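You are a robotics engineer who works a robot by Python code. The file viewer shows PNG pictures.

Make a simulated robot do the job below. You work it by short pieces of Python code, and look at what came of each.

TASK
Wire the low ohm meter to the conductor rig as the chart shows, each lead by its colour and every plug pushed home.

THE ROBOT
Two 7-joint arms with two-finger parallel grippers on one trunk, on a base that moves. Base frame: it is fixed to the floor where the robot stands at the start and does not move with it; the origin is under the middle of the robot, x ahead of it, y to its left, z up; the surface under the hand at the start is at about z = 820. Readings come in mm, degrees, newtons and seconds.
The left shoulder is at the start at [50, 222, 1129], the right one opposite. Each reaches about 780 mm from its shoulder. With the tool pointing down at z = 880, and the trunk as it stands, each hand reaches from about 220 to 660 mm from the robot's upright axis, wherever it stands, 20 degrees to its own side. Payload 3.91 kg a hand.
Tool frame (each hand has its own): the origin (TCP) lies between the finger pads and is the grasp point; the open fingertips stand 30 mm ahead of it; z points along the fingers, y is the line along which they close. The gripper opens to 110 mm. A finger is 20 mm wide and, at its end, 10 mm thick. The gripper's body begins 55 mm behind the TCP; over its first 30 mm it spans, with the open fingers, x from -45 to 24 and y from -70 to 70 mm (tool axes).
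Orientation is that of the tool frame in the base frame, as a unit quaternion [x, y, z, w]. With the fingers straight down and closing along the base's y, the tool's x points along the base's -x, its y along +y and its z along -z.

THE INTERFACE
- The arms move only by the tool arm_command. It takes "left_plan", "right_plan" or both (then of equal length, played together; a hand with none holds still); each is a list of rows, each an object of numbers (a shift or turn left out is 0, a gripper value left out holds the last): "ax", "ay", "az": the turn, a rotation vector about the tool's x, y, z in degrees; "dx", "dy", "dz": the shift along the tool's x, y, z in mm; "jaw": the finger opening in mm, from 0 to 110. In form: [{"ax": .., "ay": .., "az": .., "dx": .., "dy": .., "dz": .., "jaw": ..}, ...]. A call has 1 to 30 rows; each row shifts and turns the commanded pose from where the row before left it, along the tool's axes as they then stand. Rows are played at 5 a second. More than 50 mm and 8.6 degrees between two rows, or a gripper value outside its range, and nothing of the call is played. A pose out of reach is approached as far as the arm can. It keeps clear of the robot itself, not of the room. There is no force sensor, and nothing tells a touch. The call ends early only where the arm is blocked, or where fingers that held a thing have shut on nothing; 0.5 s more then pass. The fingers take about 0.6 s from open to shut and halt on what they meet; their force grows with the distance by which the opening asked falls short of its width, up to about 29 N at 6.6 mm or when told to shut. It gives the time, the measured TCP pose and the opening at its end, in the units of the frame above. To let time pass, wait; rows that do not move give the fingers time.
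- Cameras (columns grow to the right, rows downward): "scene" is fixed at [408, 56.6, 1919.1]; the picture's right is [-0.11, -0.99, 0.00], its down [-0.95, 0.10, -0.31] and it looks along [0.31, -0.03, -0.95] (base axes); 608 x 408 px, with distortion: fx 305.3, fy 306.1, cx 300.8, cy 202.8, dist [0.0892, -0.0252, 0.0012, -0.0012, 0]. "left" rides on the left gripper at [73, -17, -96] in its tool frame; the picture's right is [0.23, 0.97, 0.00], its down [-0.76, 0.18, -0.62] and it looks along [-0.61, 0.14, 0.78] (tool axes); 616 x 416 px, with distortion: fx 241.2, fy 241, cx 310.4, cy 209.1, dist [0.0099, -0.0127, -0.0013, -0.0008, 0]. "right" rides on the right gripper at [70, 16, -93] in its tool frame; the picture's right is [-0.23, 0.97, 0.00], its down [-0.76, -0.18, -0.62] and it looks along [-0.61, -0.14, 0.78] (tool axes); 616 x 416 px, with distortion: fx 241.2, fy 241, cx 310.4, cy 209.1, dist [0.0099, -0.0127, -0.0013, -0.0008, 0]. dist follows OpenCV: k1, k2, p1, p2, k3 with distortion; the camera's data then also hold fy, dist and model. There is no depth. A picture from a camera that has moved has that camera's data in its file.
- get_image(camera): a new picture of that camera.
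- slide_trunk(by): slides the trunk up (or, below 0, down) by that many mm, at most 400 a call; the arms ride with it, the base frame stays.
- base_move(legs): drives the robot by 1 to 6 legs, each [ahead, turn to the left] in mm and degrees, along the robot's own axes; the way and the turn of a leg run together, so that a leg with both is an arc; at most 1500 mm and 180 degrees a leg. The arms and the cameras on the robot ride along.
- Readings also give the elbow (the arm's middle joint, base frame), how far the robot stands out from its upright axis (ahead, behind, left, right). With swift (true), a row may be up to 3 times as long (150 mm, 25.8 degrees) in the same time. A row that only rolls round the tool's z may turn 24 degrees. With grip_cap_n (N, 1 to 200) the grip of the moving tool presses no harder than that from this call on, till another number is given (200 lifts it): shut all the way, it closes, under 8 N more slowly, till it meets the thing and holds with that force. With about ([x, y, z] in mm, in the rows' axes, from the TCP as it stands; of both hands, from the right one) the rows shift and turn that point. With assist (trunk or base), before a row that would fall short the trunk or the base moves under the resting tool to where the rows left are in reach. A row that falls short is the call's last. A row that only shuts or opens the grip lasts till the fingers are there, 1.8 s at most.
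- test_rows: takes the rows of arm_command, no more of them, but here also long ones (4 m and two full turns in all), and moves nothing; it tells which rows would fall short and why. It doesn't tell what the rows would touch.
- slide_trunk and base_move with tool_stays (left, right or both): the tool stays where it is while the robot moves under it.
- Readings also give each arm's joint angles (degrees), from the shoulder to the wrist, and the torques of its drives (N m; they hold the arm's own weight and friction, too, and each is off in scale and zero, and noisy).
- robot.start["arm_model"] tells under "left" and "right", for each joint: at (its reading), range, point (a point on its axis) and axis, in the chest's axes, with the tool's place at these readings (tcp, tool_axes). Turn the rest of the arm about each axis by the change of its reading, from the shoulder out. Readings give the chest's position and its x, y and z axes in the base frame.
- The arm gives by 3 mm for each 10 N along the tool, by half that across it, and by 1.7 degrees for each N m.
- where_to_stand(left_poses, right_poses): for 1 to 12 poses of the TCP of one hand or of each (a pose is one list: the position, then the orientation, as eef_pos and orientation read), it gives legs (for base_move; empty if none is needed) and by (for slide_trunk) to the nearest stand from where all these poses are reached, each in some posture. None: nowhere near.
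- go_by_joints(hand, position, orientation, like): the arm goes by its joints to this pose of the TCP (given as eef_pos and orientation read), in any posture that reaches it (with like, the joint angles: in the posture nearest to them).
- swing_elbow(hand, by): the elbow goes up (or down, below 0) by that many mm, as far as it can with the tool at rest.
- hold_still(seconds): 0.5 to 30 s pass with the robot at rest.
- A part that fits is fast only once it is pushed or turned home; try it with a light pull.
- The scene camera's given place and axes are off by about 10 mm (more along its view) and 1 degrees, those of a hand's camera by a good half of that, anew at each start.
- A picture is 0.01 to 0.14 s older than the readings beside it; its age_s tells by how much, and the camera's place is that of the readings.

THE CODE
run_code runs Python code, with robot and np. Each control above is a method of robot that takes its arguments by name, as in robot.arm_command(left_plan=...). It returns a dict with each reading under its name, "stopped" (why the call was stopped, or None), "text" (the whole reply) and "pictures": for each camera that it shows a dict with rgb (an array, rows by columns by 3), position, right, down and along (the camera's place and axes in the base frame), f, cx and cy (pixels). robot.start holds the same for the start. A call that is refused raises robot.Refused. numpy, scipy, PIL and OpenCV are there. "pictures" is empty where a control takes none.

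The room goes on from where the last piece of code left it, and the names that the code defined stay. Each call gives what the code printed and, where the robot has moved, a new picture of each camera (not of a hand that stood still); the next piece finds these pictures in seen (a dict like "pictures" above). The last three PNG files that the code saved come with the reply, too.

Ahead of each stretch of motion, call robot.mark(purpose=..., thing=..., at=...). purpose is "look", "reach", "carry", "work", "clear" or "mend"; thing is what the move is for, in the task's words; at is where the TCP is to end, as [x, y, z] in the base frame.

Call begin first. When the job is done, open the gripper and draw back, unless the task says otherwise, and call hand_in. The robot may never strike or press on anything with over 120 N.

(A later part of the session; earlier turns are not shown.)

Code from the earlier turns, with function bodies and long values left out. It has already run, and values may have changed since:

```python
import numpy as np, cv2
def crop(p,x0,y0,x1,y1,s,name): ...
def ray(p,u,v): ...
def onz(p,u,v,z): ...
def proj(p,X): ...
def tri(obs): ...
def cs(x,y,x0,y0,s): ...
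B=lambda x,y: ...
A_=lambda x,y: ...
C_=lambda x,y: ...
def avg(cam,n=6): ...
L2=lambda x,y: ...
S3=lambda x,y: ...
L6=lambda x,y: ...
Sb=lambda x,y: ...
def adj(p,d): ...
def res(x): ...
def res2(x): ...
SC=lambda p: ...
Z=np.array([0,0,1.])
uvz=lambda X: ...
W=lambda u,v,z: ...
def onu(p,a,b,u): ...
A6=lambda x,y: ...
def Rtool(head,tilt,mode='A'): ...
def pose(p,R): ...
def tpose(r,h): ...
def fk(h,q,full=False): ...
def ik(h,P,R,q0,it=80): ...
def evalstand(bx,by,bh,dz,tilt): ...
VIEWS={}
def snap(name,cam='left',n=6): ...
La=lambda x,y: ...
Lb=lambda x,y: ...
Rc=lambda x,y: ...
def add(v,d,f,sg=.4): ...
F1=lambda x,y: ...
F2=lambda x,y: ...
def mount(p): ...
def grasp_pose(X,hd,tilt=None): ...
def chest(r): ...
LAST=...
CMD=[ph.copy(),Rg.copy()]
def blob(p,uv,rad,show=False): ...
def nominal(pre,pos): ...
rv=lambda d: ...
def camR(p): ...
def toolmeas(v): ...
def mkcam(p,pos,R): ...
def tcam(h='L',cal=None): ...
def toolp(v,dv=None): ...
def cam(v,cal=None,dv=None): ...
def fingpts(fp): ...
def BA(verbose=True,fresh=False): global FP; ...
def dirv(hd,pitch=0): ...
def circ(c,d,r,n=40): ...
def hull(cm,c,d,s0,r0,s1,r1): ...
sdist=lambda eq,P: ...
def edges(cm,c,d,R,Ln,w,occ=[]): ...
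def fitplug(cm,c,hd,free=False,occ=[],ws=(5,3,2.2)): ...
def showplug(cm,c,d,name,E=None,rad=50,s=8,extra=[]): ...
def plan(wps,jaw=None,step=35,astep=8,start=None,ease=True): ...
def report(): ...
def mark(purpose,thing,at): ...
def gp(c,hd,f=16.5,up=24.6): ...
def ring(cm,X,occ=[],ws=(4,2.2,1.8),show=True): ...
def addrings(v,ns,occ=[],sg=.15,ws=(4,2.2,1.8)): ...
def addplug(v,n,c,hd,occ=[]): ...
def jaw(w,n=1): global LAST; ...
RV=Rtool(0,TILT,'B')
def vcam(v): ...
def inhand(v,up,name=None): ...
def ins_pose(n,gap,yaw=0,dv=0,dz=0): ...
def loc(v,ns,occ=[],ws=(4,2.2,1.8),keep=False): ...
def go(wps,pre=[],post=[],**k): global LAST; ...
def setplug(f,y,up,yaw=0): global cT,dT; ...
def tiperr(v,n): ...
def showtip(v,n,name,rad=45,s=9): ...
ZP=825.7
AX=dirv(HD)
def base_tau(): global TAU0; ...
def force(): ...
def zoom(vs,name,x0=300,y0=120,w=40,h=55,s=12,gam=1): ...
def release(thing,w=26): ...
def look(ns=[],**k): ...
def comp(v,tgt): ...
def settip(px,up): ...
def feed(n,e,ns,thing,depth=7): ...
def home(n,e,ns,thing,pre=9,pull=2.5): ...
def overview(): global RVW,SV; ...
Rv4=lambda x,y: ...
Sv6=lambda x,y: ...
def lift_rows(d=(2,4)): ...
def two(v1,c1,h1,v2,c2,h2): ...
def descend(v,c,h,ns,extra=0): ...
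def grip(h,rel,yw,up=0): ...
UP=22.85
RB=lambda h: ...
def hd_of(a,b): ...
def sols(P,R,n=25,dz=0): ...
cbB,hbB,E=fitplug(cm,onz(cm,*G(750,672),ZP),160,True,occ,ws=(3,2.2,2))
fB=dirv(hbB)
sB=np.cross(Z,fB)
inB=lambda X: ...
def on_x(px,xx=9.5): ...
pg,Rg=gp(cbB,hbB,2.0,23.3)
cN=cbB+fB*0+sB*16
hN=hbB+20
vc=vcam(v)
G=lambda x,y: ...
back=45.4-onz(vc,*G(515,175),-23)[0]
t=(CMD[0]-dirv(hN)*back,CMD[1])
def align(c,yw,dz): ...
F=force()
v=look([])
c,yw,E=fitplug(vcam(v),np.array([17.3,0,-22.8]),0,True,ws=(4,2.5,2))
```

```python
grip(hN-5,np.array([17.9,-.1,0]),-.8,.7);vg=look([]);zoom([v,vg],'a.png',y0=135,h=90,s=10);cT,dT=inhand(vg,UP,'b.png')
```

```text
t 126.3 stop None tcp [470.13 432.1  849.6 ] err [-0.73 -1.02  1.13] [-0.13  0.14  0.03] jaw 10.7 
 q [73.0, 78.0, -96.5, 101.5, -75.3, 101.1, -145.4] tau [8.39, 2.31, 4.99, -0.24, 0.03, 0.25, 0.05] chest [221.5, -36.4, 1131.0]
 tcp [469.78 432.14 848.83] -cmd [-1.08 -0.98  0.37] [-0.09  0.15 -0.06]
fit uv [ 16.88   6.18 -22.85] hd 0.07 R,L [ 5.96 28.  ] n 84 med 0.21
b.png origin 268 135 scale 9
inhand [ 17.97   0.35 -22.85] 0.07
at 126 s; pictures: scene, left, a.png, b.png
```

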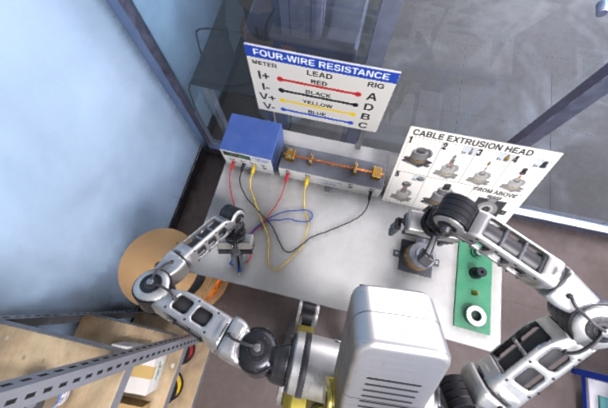

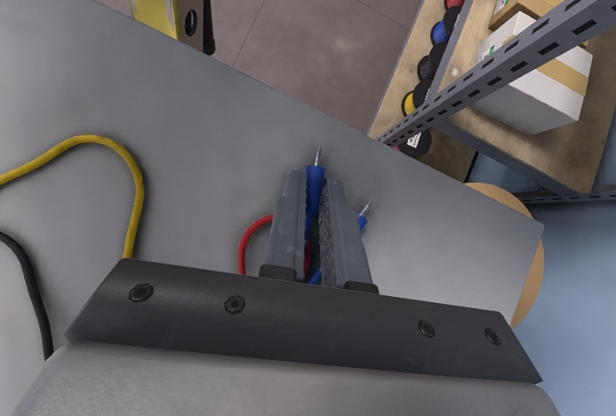

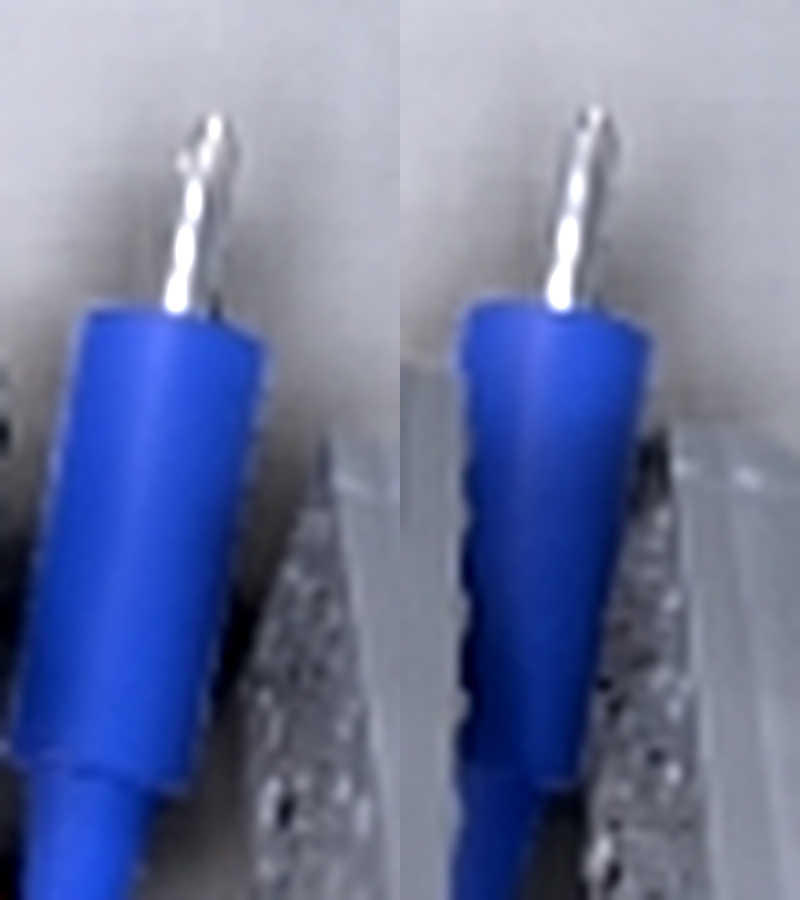

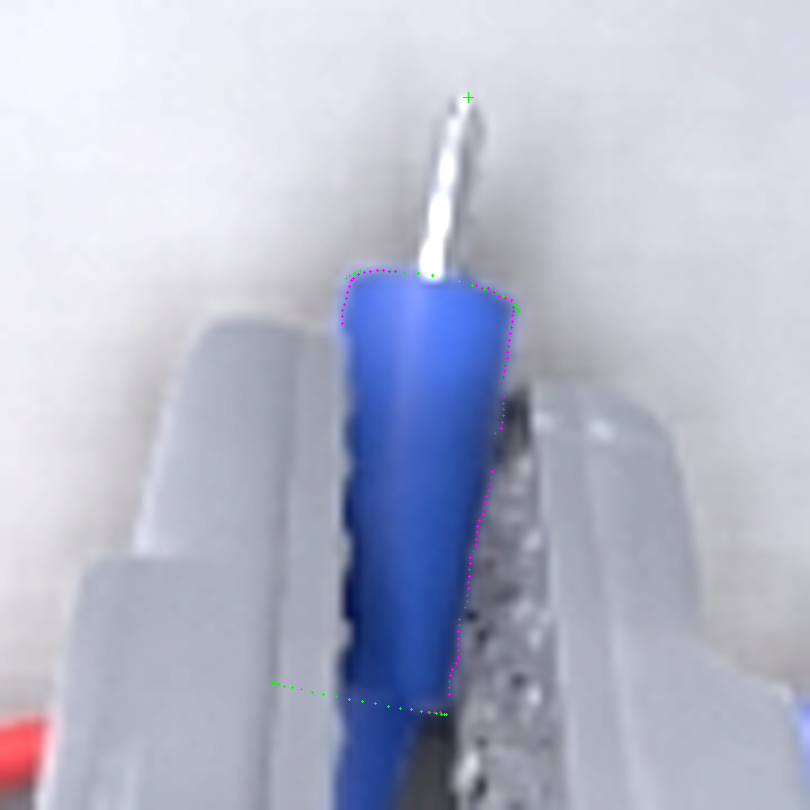

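```python
yw=settip((319.4,145.3),UP);DZ=2.3
t=ins_pose('V-',7,-yw-.2,dz=DZ);t=(t[0]+W(1.8,.4,0),t[1]);mark('carry','blue lead, first plug to meter socket V-',t[0])
p0=CMD[0].copy();R0=CMD[1].copy()
w=[(p0+Z*24+W(3,-6,0),R0),(W(487,388,900),RB(-165)),(W(542,332,925),RB(-125)),(W(620,312,930),RB(-80))]
w2=[(W(700,360,924),RB(-28)),(W(742,425,908),RB(-14)),(W(757,438,890),RB(-19)),t]
r=robot.test_rows(left_plan=plan(w+w2,step=45,astep=8.4))['text'];print(r);assert 'every' in r
go(w,pre=lift_rows(),step=15,astep=5)
v=look([]);zoom([vg,v],'a.png',y0=135,h=90,s=10);overview()
```

```text
tip [ 45.94   0.5  -22.85] yaw 0.4289551518950579
every row is in reach
t 132.1 stop None tcp [618.67 310.64 930.4 ] err [-1.33 -1.36  0.4 ] [-0.21  0.   -0.27] jaw 10.7 
 q [82.6, 84.1, -93.3, 117.8, -71.1, 47.0, -39.5] tau [8.98, 1.49, 6.44, -0.1, 0.22, -0.53, 0.0] chest [221.6, -36.2, 1131.1]
 tcp [618.83 310.24 929.75] -cmd [-1.17 -1.76 -0.25] [-0.18 -0.04 -0.29]
at 132 s; pictures: scene, left, a.png, b.png, c.png
```

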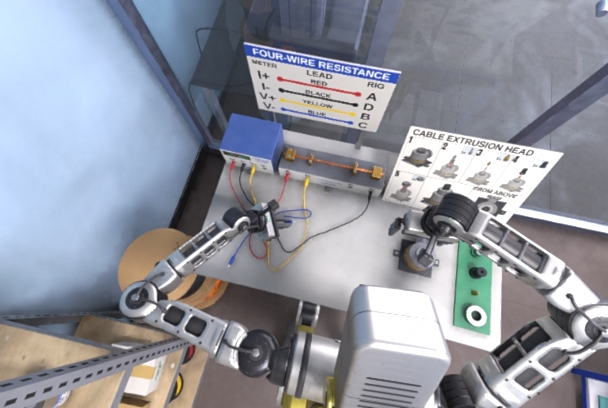

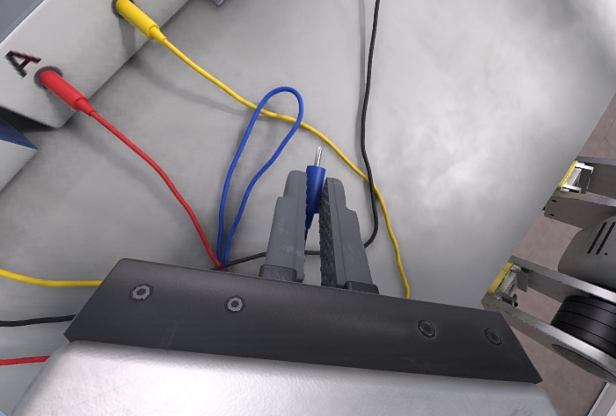

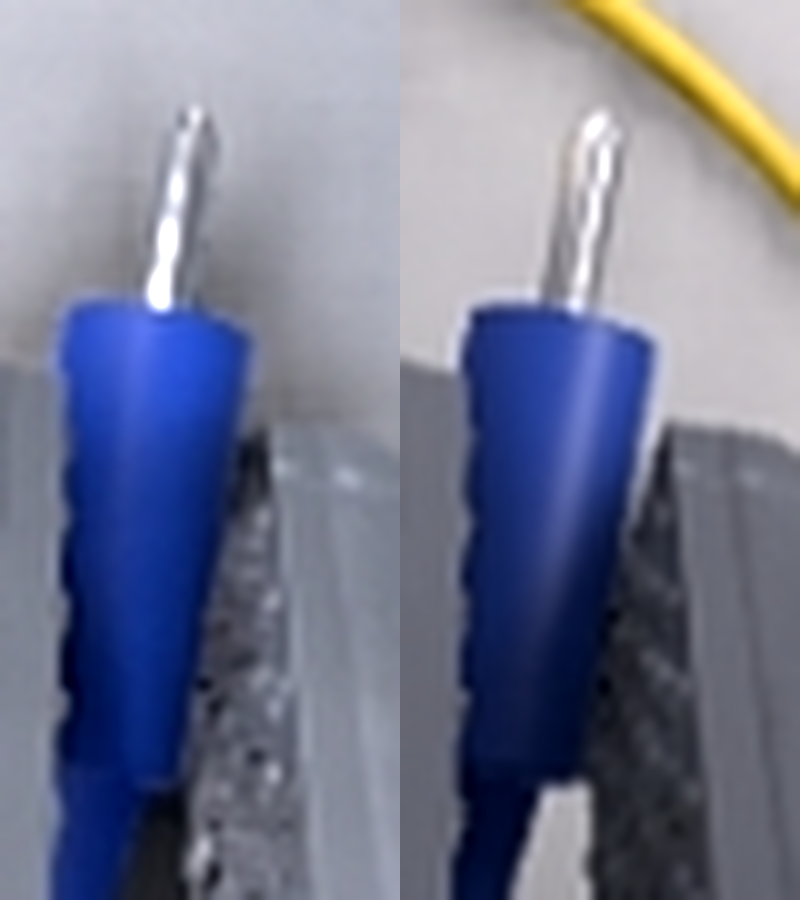

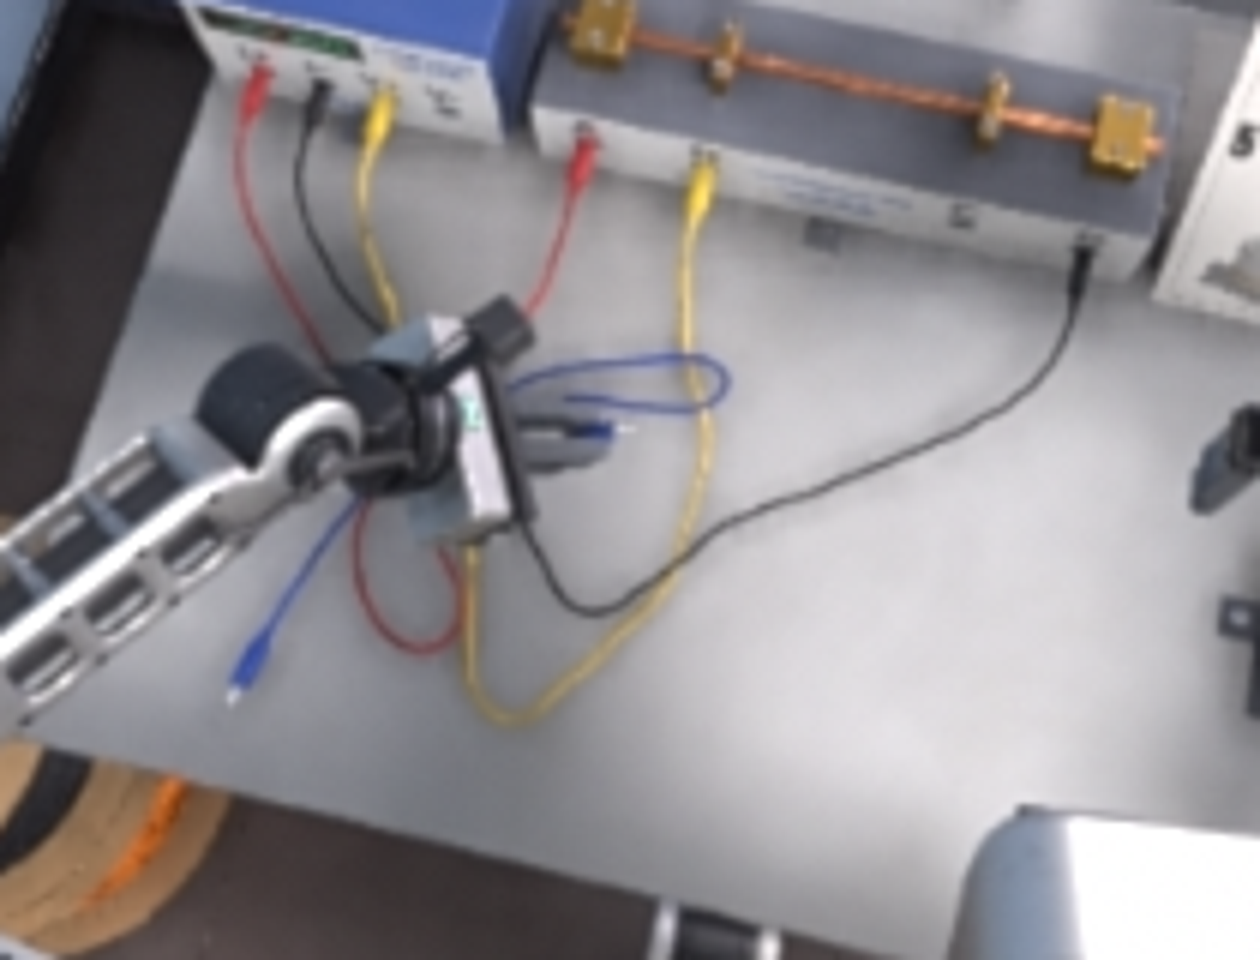

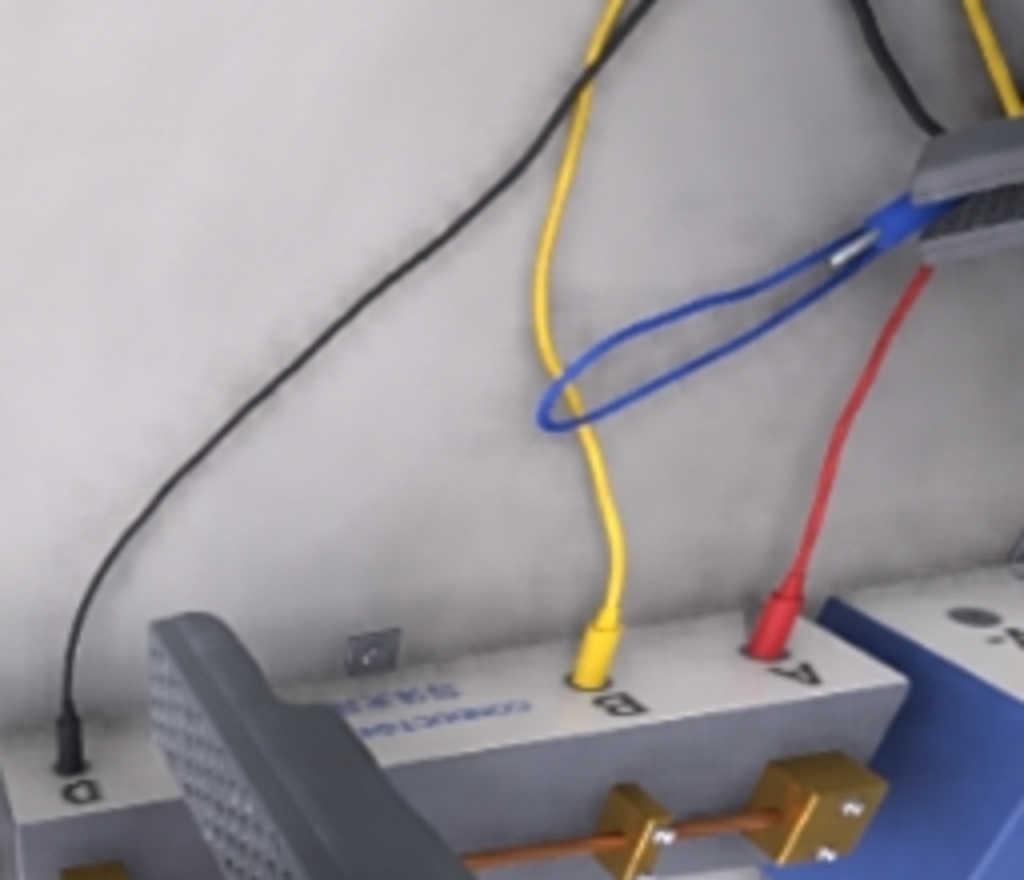

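```python
yw=settip((319.8,145.4),UP)
go(w2,step=13,astep=5)
NS=['V-']
v=look(NS);e=tiperr(v,'V-');showtip(v,'V-','a.png',55,8);overview();zoom([vg,v],'c.png',y0=120,h=100,s=10)
```

```text
tip [ 45.93   0.24 -22.85] yaw -0.016333447178475607
t 136.7 stop None tcp [769.05 437.83 883.2 ] err [-1.25 -0.64  0.36] [-0.12 -0.16 -0.25] jaw 10.7 
 q [78.3, 68.9, -94.1, 93.2, -118.5, 39.7, 36.4] tau [14.02, 2.18, 6.64, 0.01, -0.22, -0.74, 0.02] chest [221.7, -36.2, 1131.3]
  V- [0.31 0.13 9.05] 90 0.07
 L68 dv [-0.14 -0.25  0.02 -0.    0.   -0.01] chi2 0.2
 tcp [768.6  438.01 882.72] -cmd [-1.71 -0.47 -0.12] [-0.04 -0.16 -0.12]
tip-socket [-6.86 -0.44  2.31] dir [-1.04  0.16]
a.png origin 258 125 scale 8
at 137 s; pictures: scene, left, a.png, b.png, c.png
```

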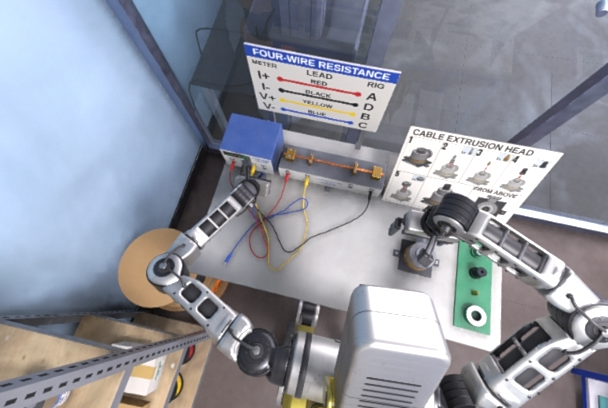

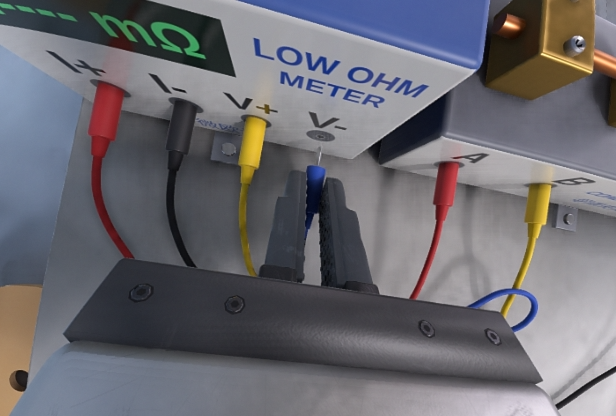

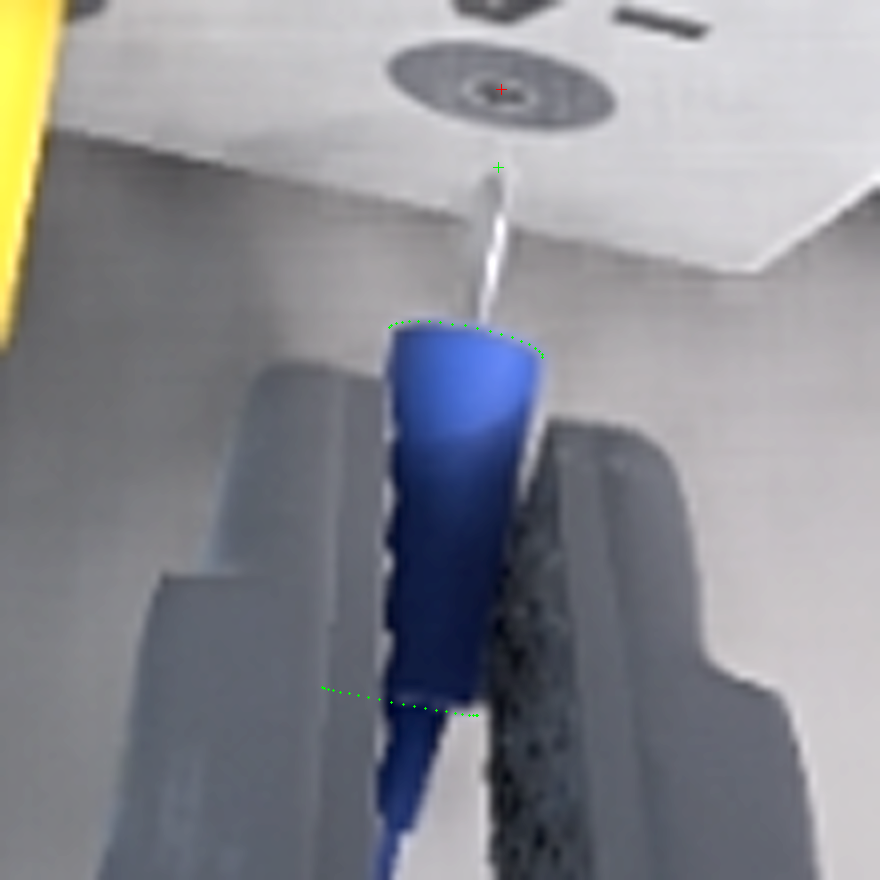

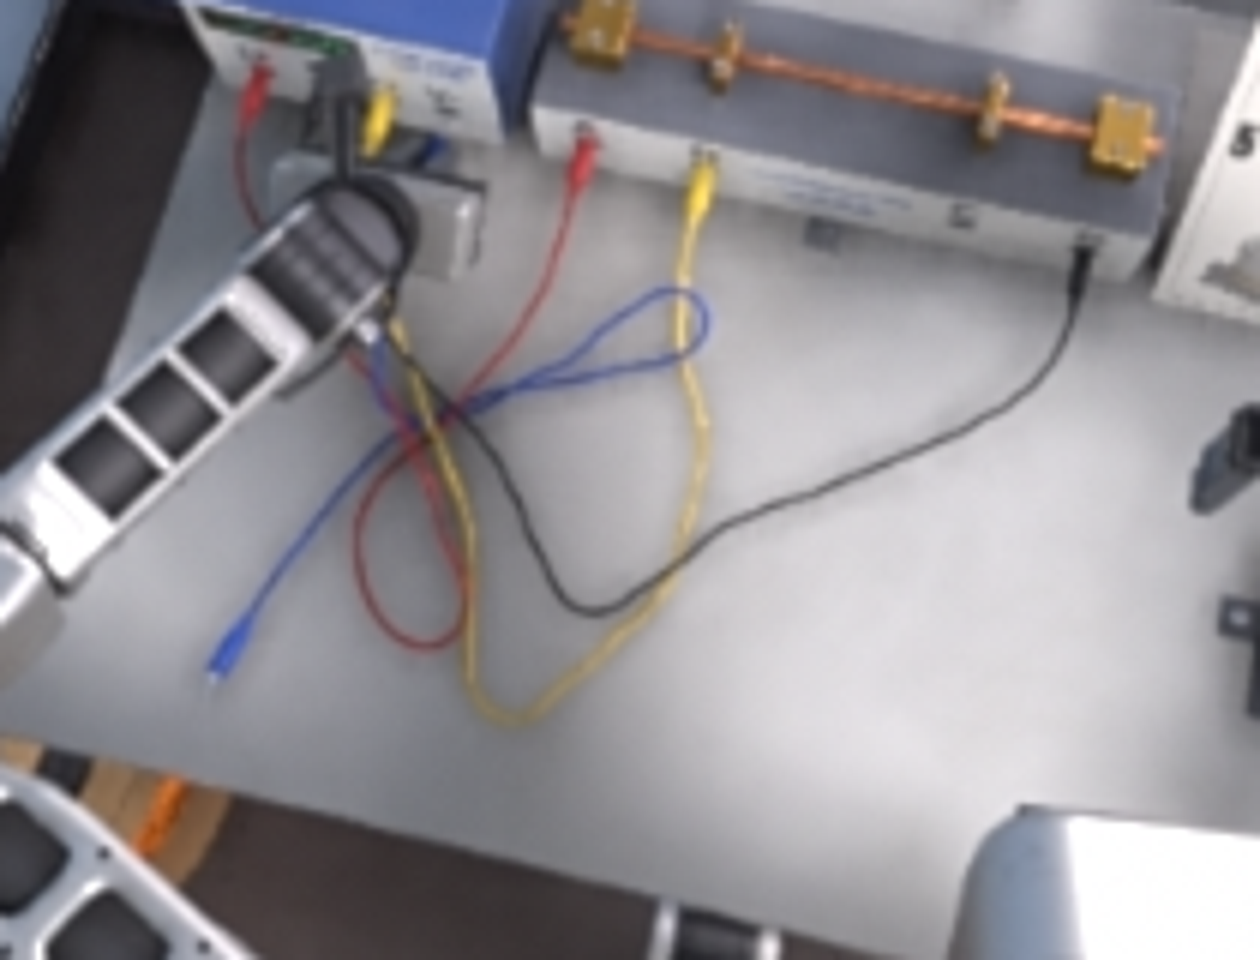

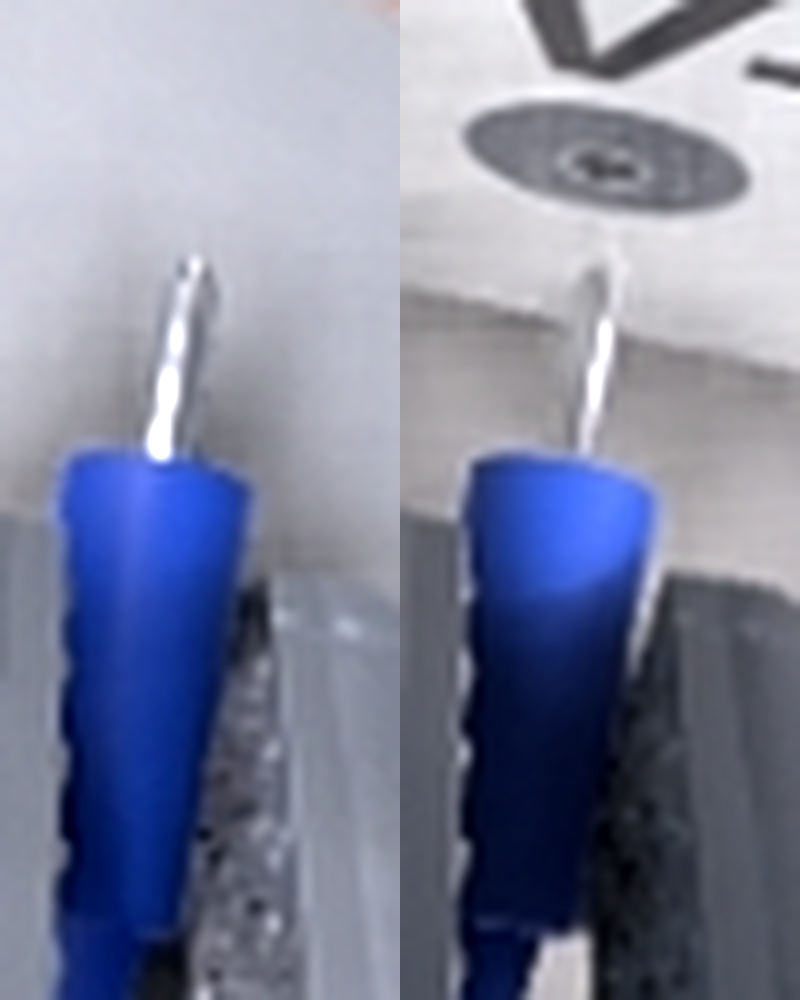

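```python
def home(n,e,ns,thing,pre=9,pull=2.5):
    go([(CMD[0]+AX*(13.7-e[0]+pre),CMD[1])],step=3.5);F=force()
    v1=look(ns);e1=tiperr(v1,n)
    if e1[0]<12.3 or F[0]<8: zoom([v1],'a.png',x0=293,w=48,y0=140,h=85,s=10);print('NOT HOME?');return v1,e1
    mark('work',thing,CMD[0]-AX*(pre+pull));go([(CMD[0]-AX*(pre+pull),CMD[1])],step=5);force()
    v2=look(ns);e2=tiperr(v2,n);zoom([v1,v2],'a.png',x0=293,w=48,y0=140,h=85,s=10);return v2,e2
NS=[]
v,e,F=feed('V-',e,NS,'blue lead, push plug home in V-',6)
if e[0]>2.6 and F[0]<8:
    v,e=home('V-',e,NS,'blue lead, light pull on plug in V-',8,3.8);overview()
```

```text
t 138.2 stop None tcp [779.42 438.13 882.9 ] err [-3.74 -0.73  0.07] [-0.    0.    0.05] jaw 10.7 
 q [78.4, 66.9, -93.8, 90.1, -116.7, 39.8, 34.5] tau [16.66, 0.39, 7.21, -0.52, -0.29, -1.09, 0.0] chest [221.2, -36.1, 1131.3]
 push N [ 3.  -0.4  0.3]
 tcp [779.35 437.87 882.84] -cmd [-3.81 -0.99  0.01] [-0.04  0.03  0.04]
tip-socket [ 3.82 -0.45  2.27] dir [-0.88 -0.03]
a.png origin 263 130 scale 8
t 139.6 stop None tcp [790.78 437.7  883.9 ] err [-10.26  -1.07   1.07] [-0.01  0.95 -0.03] jaw 10.7 
 q [78.6, 64.3, -93.4, 86.4, -114.2, 40.7, 32.0] tau [21.39, -3.18, 9.23, -1.73, -1.0, -3.58, 0.0] chest [219.3, -34.0, 1131.6]
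 push N [20.8 -1.7 -2.6]
 tcp [789.95 437.63 882.94] -cmd [-11.09  -1.14   0.11] [0.01 1.02 0.07]
tip-socket [14.02 -0.64  1.59] dir [-0.84 -1.02]
t 140.7 stop None tcp [789.83 438.32 882.5 ] err [ 0.59 -0.5  -0.33] [0.21 0.04 0.13] jaw 10.7 
 q [78.2, 65.3, -93.2, 87.9, -116.0, 40.0, 33.5] tau [15.99, 1.68, 7.4, 0.78, -0.1, -1.08, 0.03] chest [222.1, -34.0, 1131.8]
 push N [-1.8 -1.4  3.2]
 tcp [789.37 437.82 882.22] -cmd [ 0.13 -1.   -0.61] [0.11 0.04 0.12]
tip-socket [13.85 -0.37  1.65] dir [-0.79 -0.04]
at 141 s; pictures: scene, left, a.png, b.png, c.png
```

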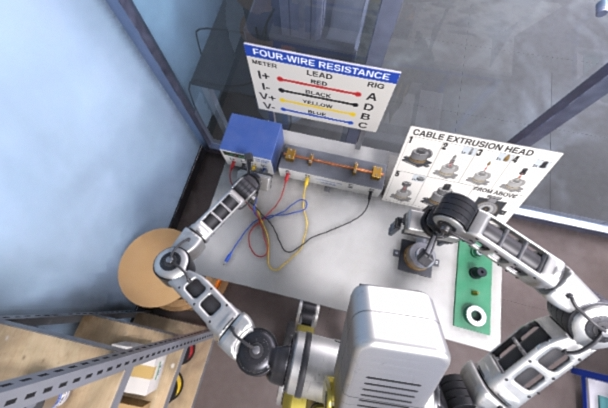

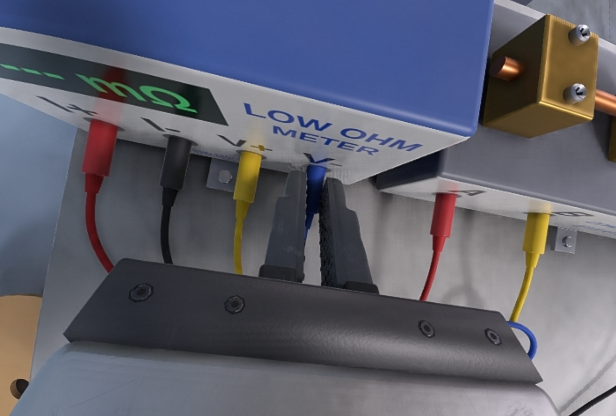

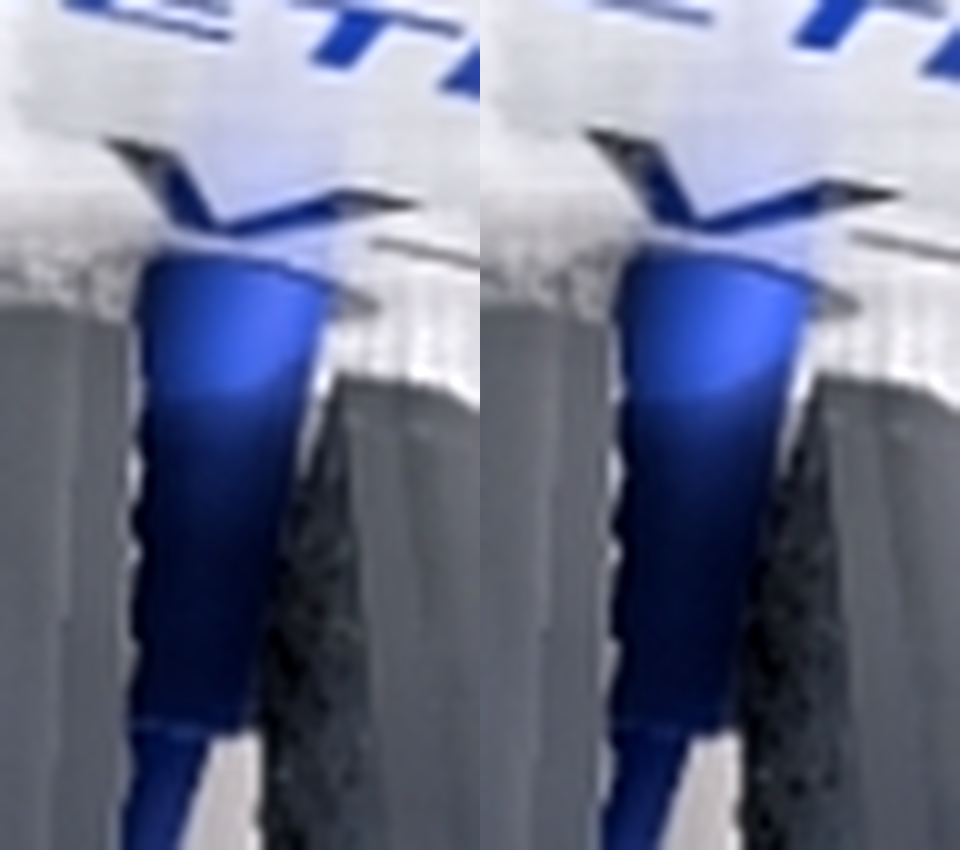

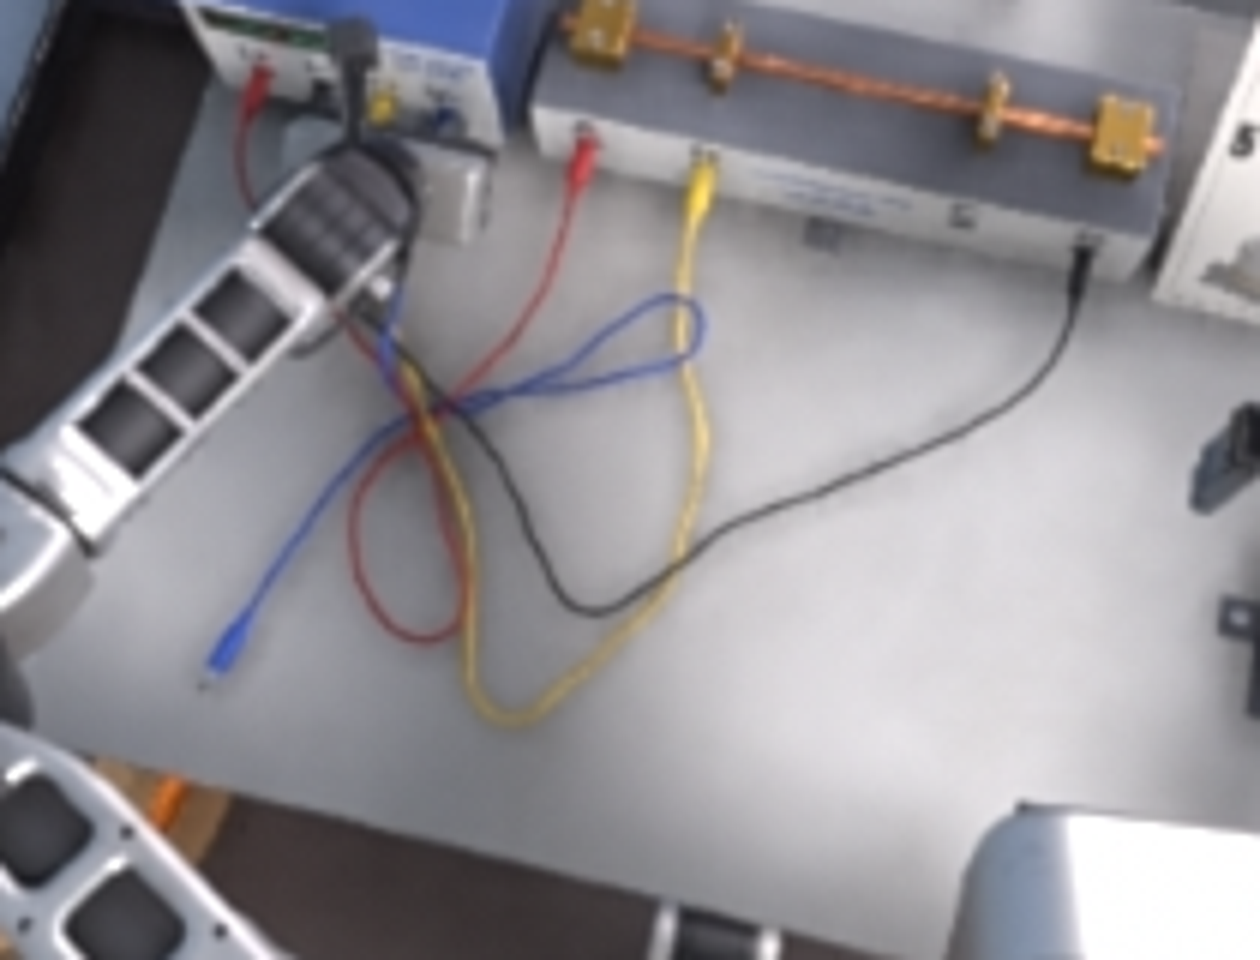

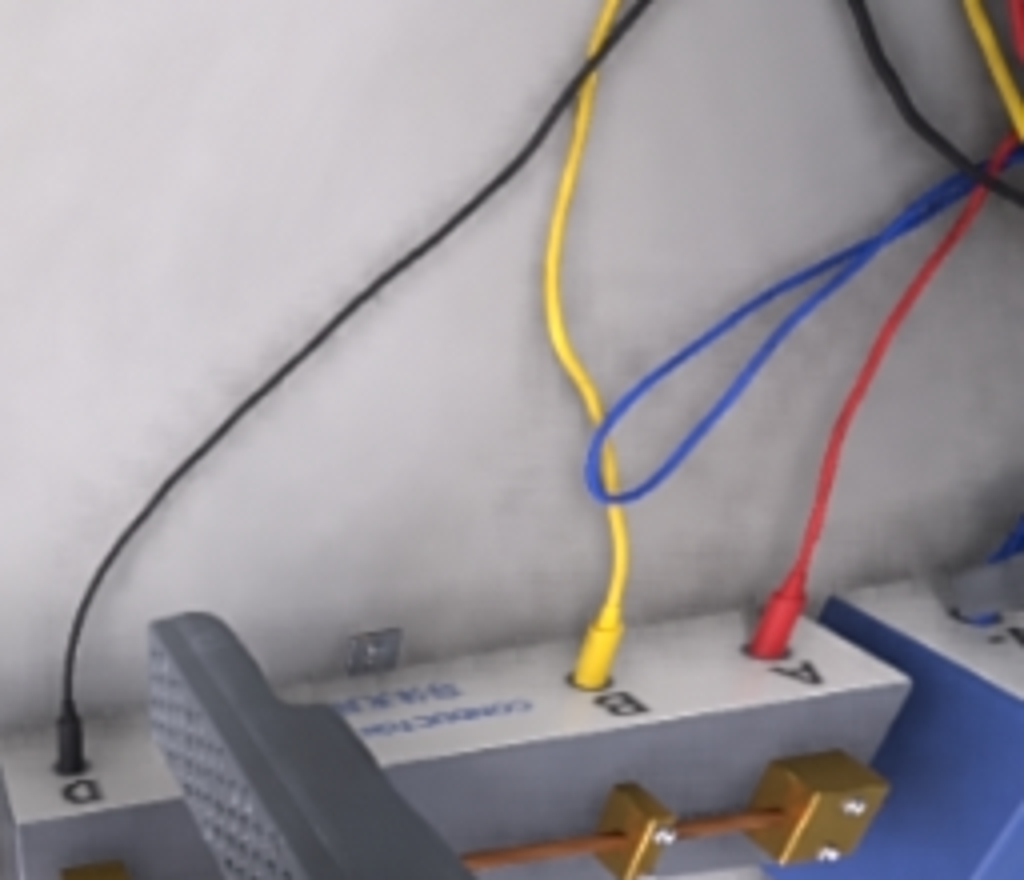

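```python
cA,hA,_=fitplug(SV,onz(SV,*Sv6(226,655),ZP),138,ws=(2,1.8));print(hd_of(onz(SV,*Sv6(203,687),ZP),onz(SV,*Sv6(248,620),ZP)))
c_,Rb=chest(LAST)
for h in(134,140):
    pg,Rg=gp(cA,h,17.3,22.7)
    w=[(CMD[0]+Z*22-AX*10,CMD[1]),(W(745,425,935),RB(-35)),(W(630,400,945),RB(-105)),(W(520,440,905),RB(-190)),(pg+Z*30,Rg),(pg,Rg)]
    print(h,robot.test_rows(left_plan=plan(w,step=60,astep=12))['text'])
for dz in(0,100):print(dz);sols(*gp(cA,135,17.3,22.7),dz=dz,n=20)
```

```text
fit uv [472.85 478.6  825.7 ] hd 147.34 R,L [ 6.01 28.  ] n 27 med 0.12
143.658041096401
134 every row is in reach
140 every row is in reach
0
   [ 99. -19. 128. 104.  39.  51. 102.] 4 [ 554.  187. 1163.]
   [ 41. -22.  58. 104.  92. 103.  79.] 1 [462. 172. 925.]
   [  86.   72. -112.  104.   86. -105.    7.] 10 [ 369.  543. 1116.]
   [-57. 130.  12. 104. 108. -77.   3.] 9 [ 436.  493. 1221.]
100
   [  64.   65. -103.   92.   79.  -95.    5.] 20 [ 392.  526. 1164.]
   [  74.  -21.  116.   92. -118.  -57.  -81.] 2 [ 539.  177. 1143.]
   [  30.  -18.   56.   92.  -74. -100.  -86.] 5 [420. 190. 986.]
   [ 31. -19.  58.  92. 104.  98.  94.] 4 [426. 186. 992.]
   [ 78. -19. 122.  92.  56.  53. 102.] 4 [ 547.  188. 1161.]
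at 141 s; pictures: scene
```

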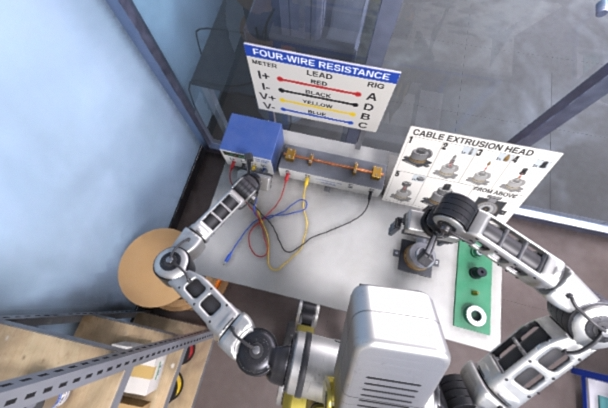

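```python
release('blue lead, plug in V-',22)
pg,Rg=gp(cA,144.5,17.3,22.7);mark('reach','blue lead, second plug',pg)
go([(W(745,425,935),RB(-35)),(W(630,405,945),RB(-105)),(W(520,445,905),RB(-190)),(pg+W(1.5,1,30),Rg)],step=40,jaw=26,astep=8)
v=look([]);c,h,E=fitplug(cam(v),cA,144.5,True,ws=(7,4,2.5,2));showplug(cam(v),c,dirv(h),'a.png',E)
assert np.linalg.norm(c-cA)<6 and abs(h-144.5)<6 and len(E)>90
v,c,h,rel,yw=descend(v,c,h,[],.4);zoom(['L45',v],'b.png',x0=295,w=55,y0=135,h=100,s=10)
```

```text
t 142.1 stop None tcp [777.15 437.98 905.1 ] err [-2.09 -0.9   0.27] [0.1  0.02 0.09] jaw 21.6 
 q [81.9, 68.2, -94.4, 92.3, -115.2, 42.5, 34.1] tau [14.71, 1.35, 6.87, -0.18, -0.15, -0.57, 0.0] chest [220.4, -34.7, 1132.0]
t 147.8 stop None tcp [488.61 473.05 878.2 ] err [-2.33 -1.64 -0.2 ] [-0.19 -0.19 -0.13] jaw 25.7 
 q [75.8, 75.8, -93.3, 102.8, -89.9, 113.3, -168.9] tau [10.45, 2.27, 5.41, -0.27, 0.08, 0.81, 0.03] chest [220.6, -35.6, 1131.0]
 tcp [488.96 472.82 878.1 ] -cmd [-1.98 -1.86 -0.3 ] [-0.21 -0.17 -0.01]
fit uv [476.15 478.56 825.7 ] hd 146.53 R,L [ 5.95 27.76] n 125 med 0.12
a.png origin 258 141 scale 8
t 149.0 stop None tcp [493.01 475.94 849.5 ] err [-1.87 -0.16  1.2 ] [ 0.07  0.03 -0.06] jaw 25.6 
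 q [75.5, 73.1, -98.2, 98.5, -90.2, 108.5, -168.6] tau [9.92, 2.84, 5.16, 0.23, 0.03, 0.29, 0.08] chest [220.5, -35.7, 1130.5]
 push N [ 0.  -0.3 -3. ]
 tcp [492.76 474.96 848.78] -cmd [-2.12 -1.14  0.48] [ 0.06 -0.01 -0.06]
fit uv [475.74 479.   825.7 ] hd 145.75 R,L [ 6.05 27.89] n 155 med 0.14
rel [ 17.4    0.44 -23.14] yaw -0.7347977350341504
as if touching: fit uv [ 16.25   6.13 -22.8 ] hd -0.75 R,L [ 6.03 27.85] n 155 med 0.15
at 149 s; pictures: scene, left, a.png, b.png
```

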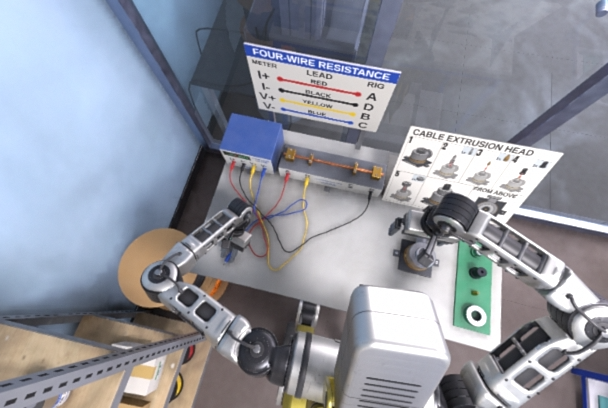

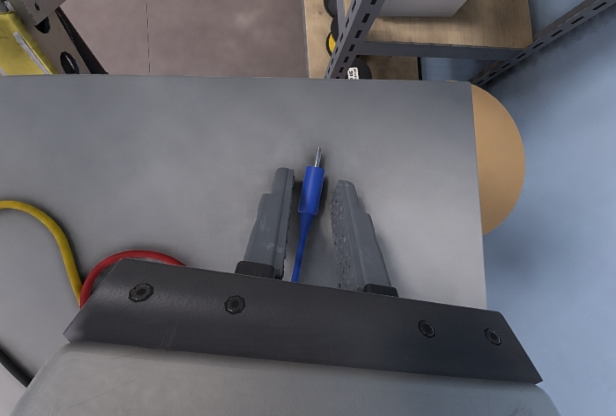

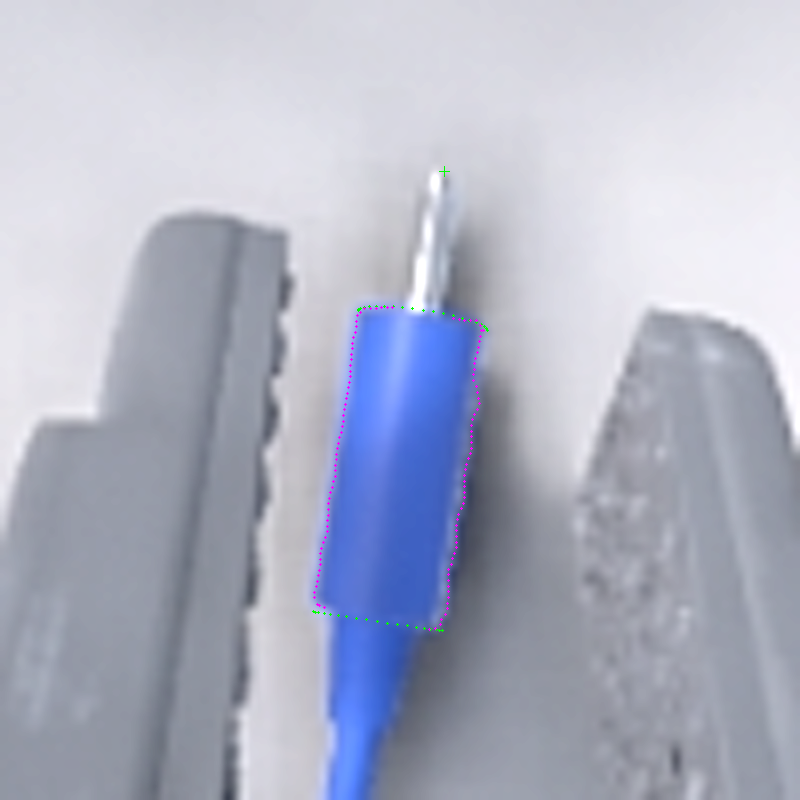

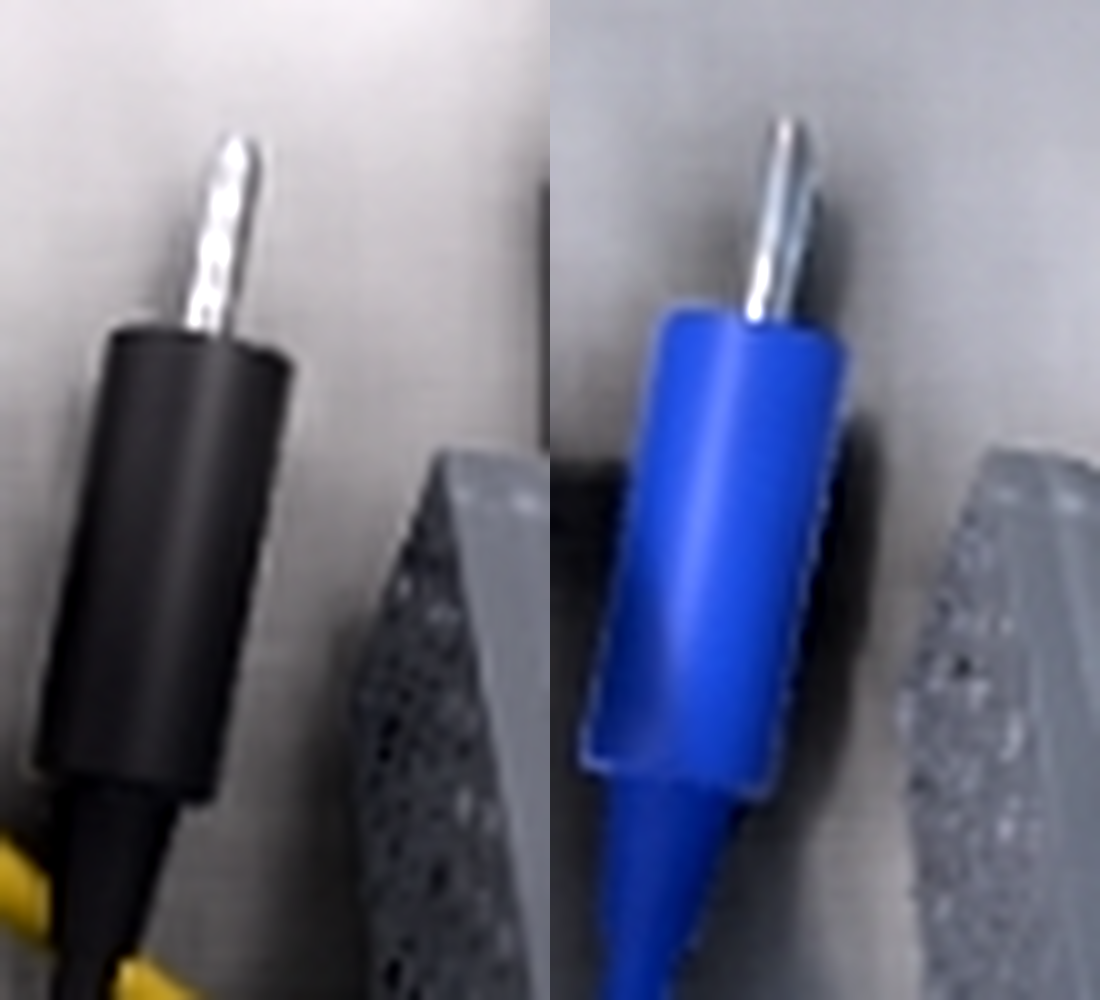

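```python
grip(h,rel,yw*.5,.1);vg=look([]);cT,dT=inhand(vg,UP)
assert LAST['left_gripper_width']>10.15
t=ins_pose('C',7,0,dz=DZ);mark('carry','blue lead, second plug to rig socket C',t[0])
p0=CMD[0].copy();R0=CMD[1].copy()
w=[(p0+Z*20+W(-2,-10,0),rv([0,0,5])@R0),(W(480,400,895),RB(-178)),(W(520,310,910),RB(-140)),(W(600,235,912),RB(-98))]
w2=[(W(690,155,900),RB(-55)),(W(745,118,886),RB(-25)),t]
r=robot.test_rows(left_plan=plan(w+w2,step=60,astep=12))['text'];print(r);assert 'every' in r
go(w,pre=lift_rows(),step=16,astep=5)
v=look([]);zoom([vg,v],'a.png',y0=135,h=90,s=10);overview()
```

```text
t 149.7 stop None tcp [493.02 474.99 849.3 ] err [-1.74 -0.67  0.9 ] [-0.08  0.03  0.24] jaw 10.2 
 q [75.5, 73.0, -98.2, 98.5, -90.1, 108.4, -168.6] tau [10.24, 2.52, 4.91, -0.53, -0.23, 0.54, 0.03] chest [222.2, -34.5, 1131.2]
 tcp [493.48 474.03 848.85] -cmd [-1.28 -1.64  0.45] [-0.12  0.01  0.22]
fit uv [ 16.52   6.01 -22.85] hd -0.87 R,L [ 5.96 28.  ] n 85 med 0.2
inhand [ 17.57   0.31 -22.85] -0.87
every row is in reach
t 155.6 stop None tcp [598.69 233.22 912.5 ] err [-1.31 -1.78  0.5 ] [-0.09 -0.17  0.02] jaw 10.2 
 q [78.1, 73.4, -91.5, 119.6, -71.8, 48.7, -45.6] tau [10.67, 1.67, 5.86, 0.45, 0.19, -0.71, 0.06] chest [220.9, -34.9, 1130.7]
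 tcp [598.1  234.31 911.31] -cmd [-1.9  -0.69 -0.69] [-0.02 -0.16  0.09]
at 156 s; pictures: scene, left, a.png, b.png, c.png
```

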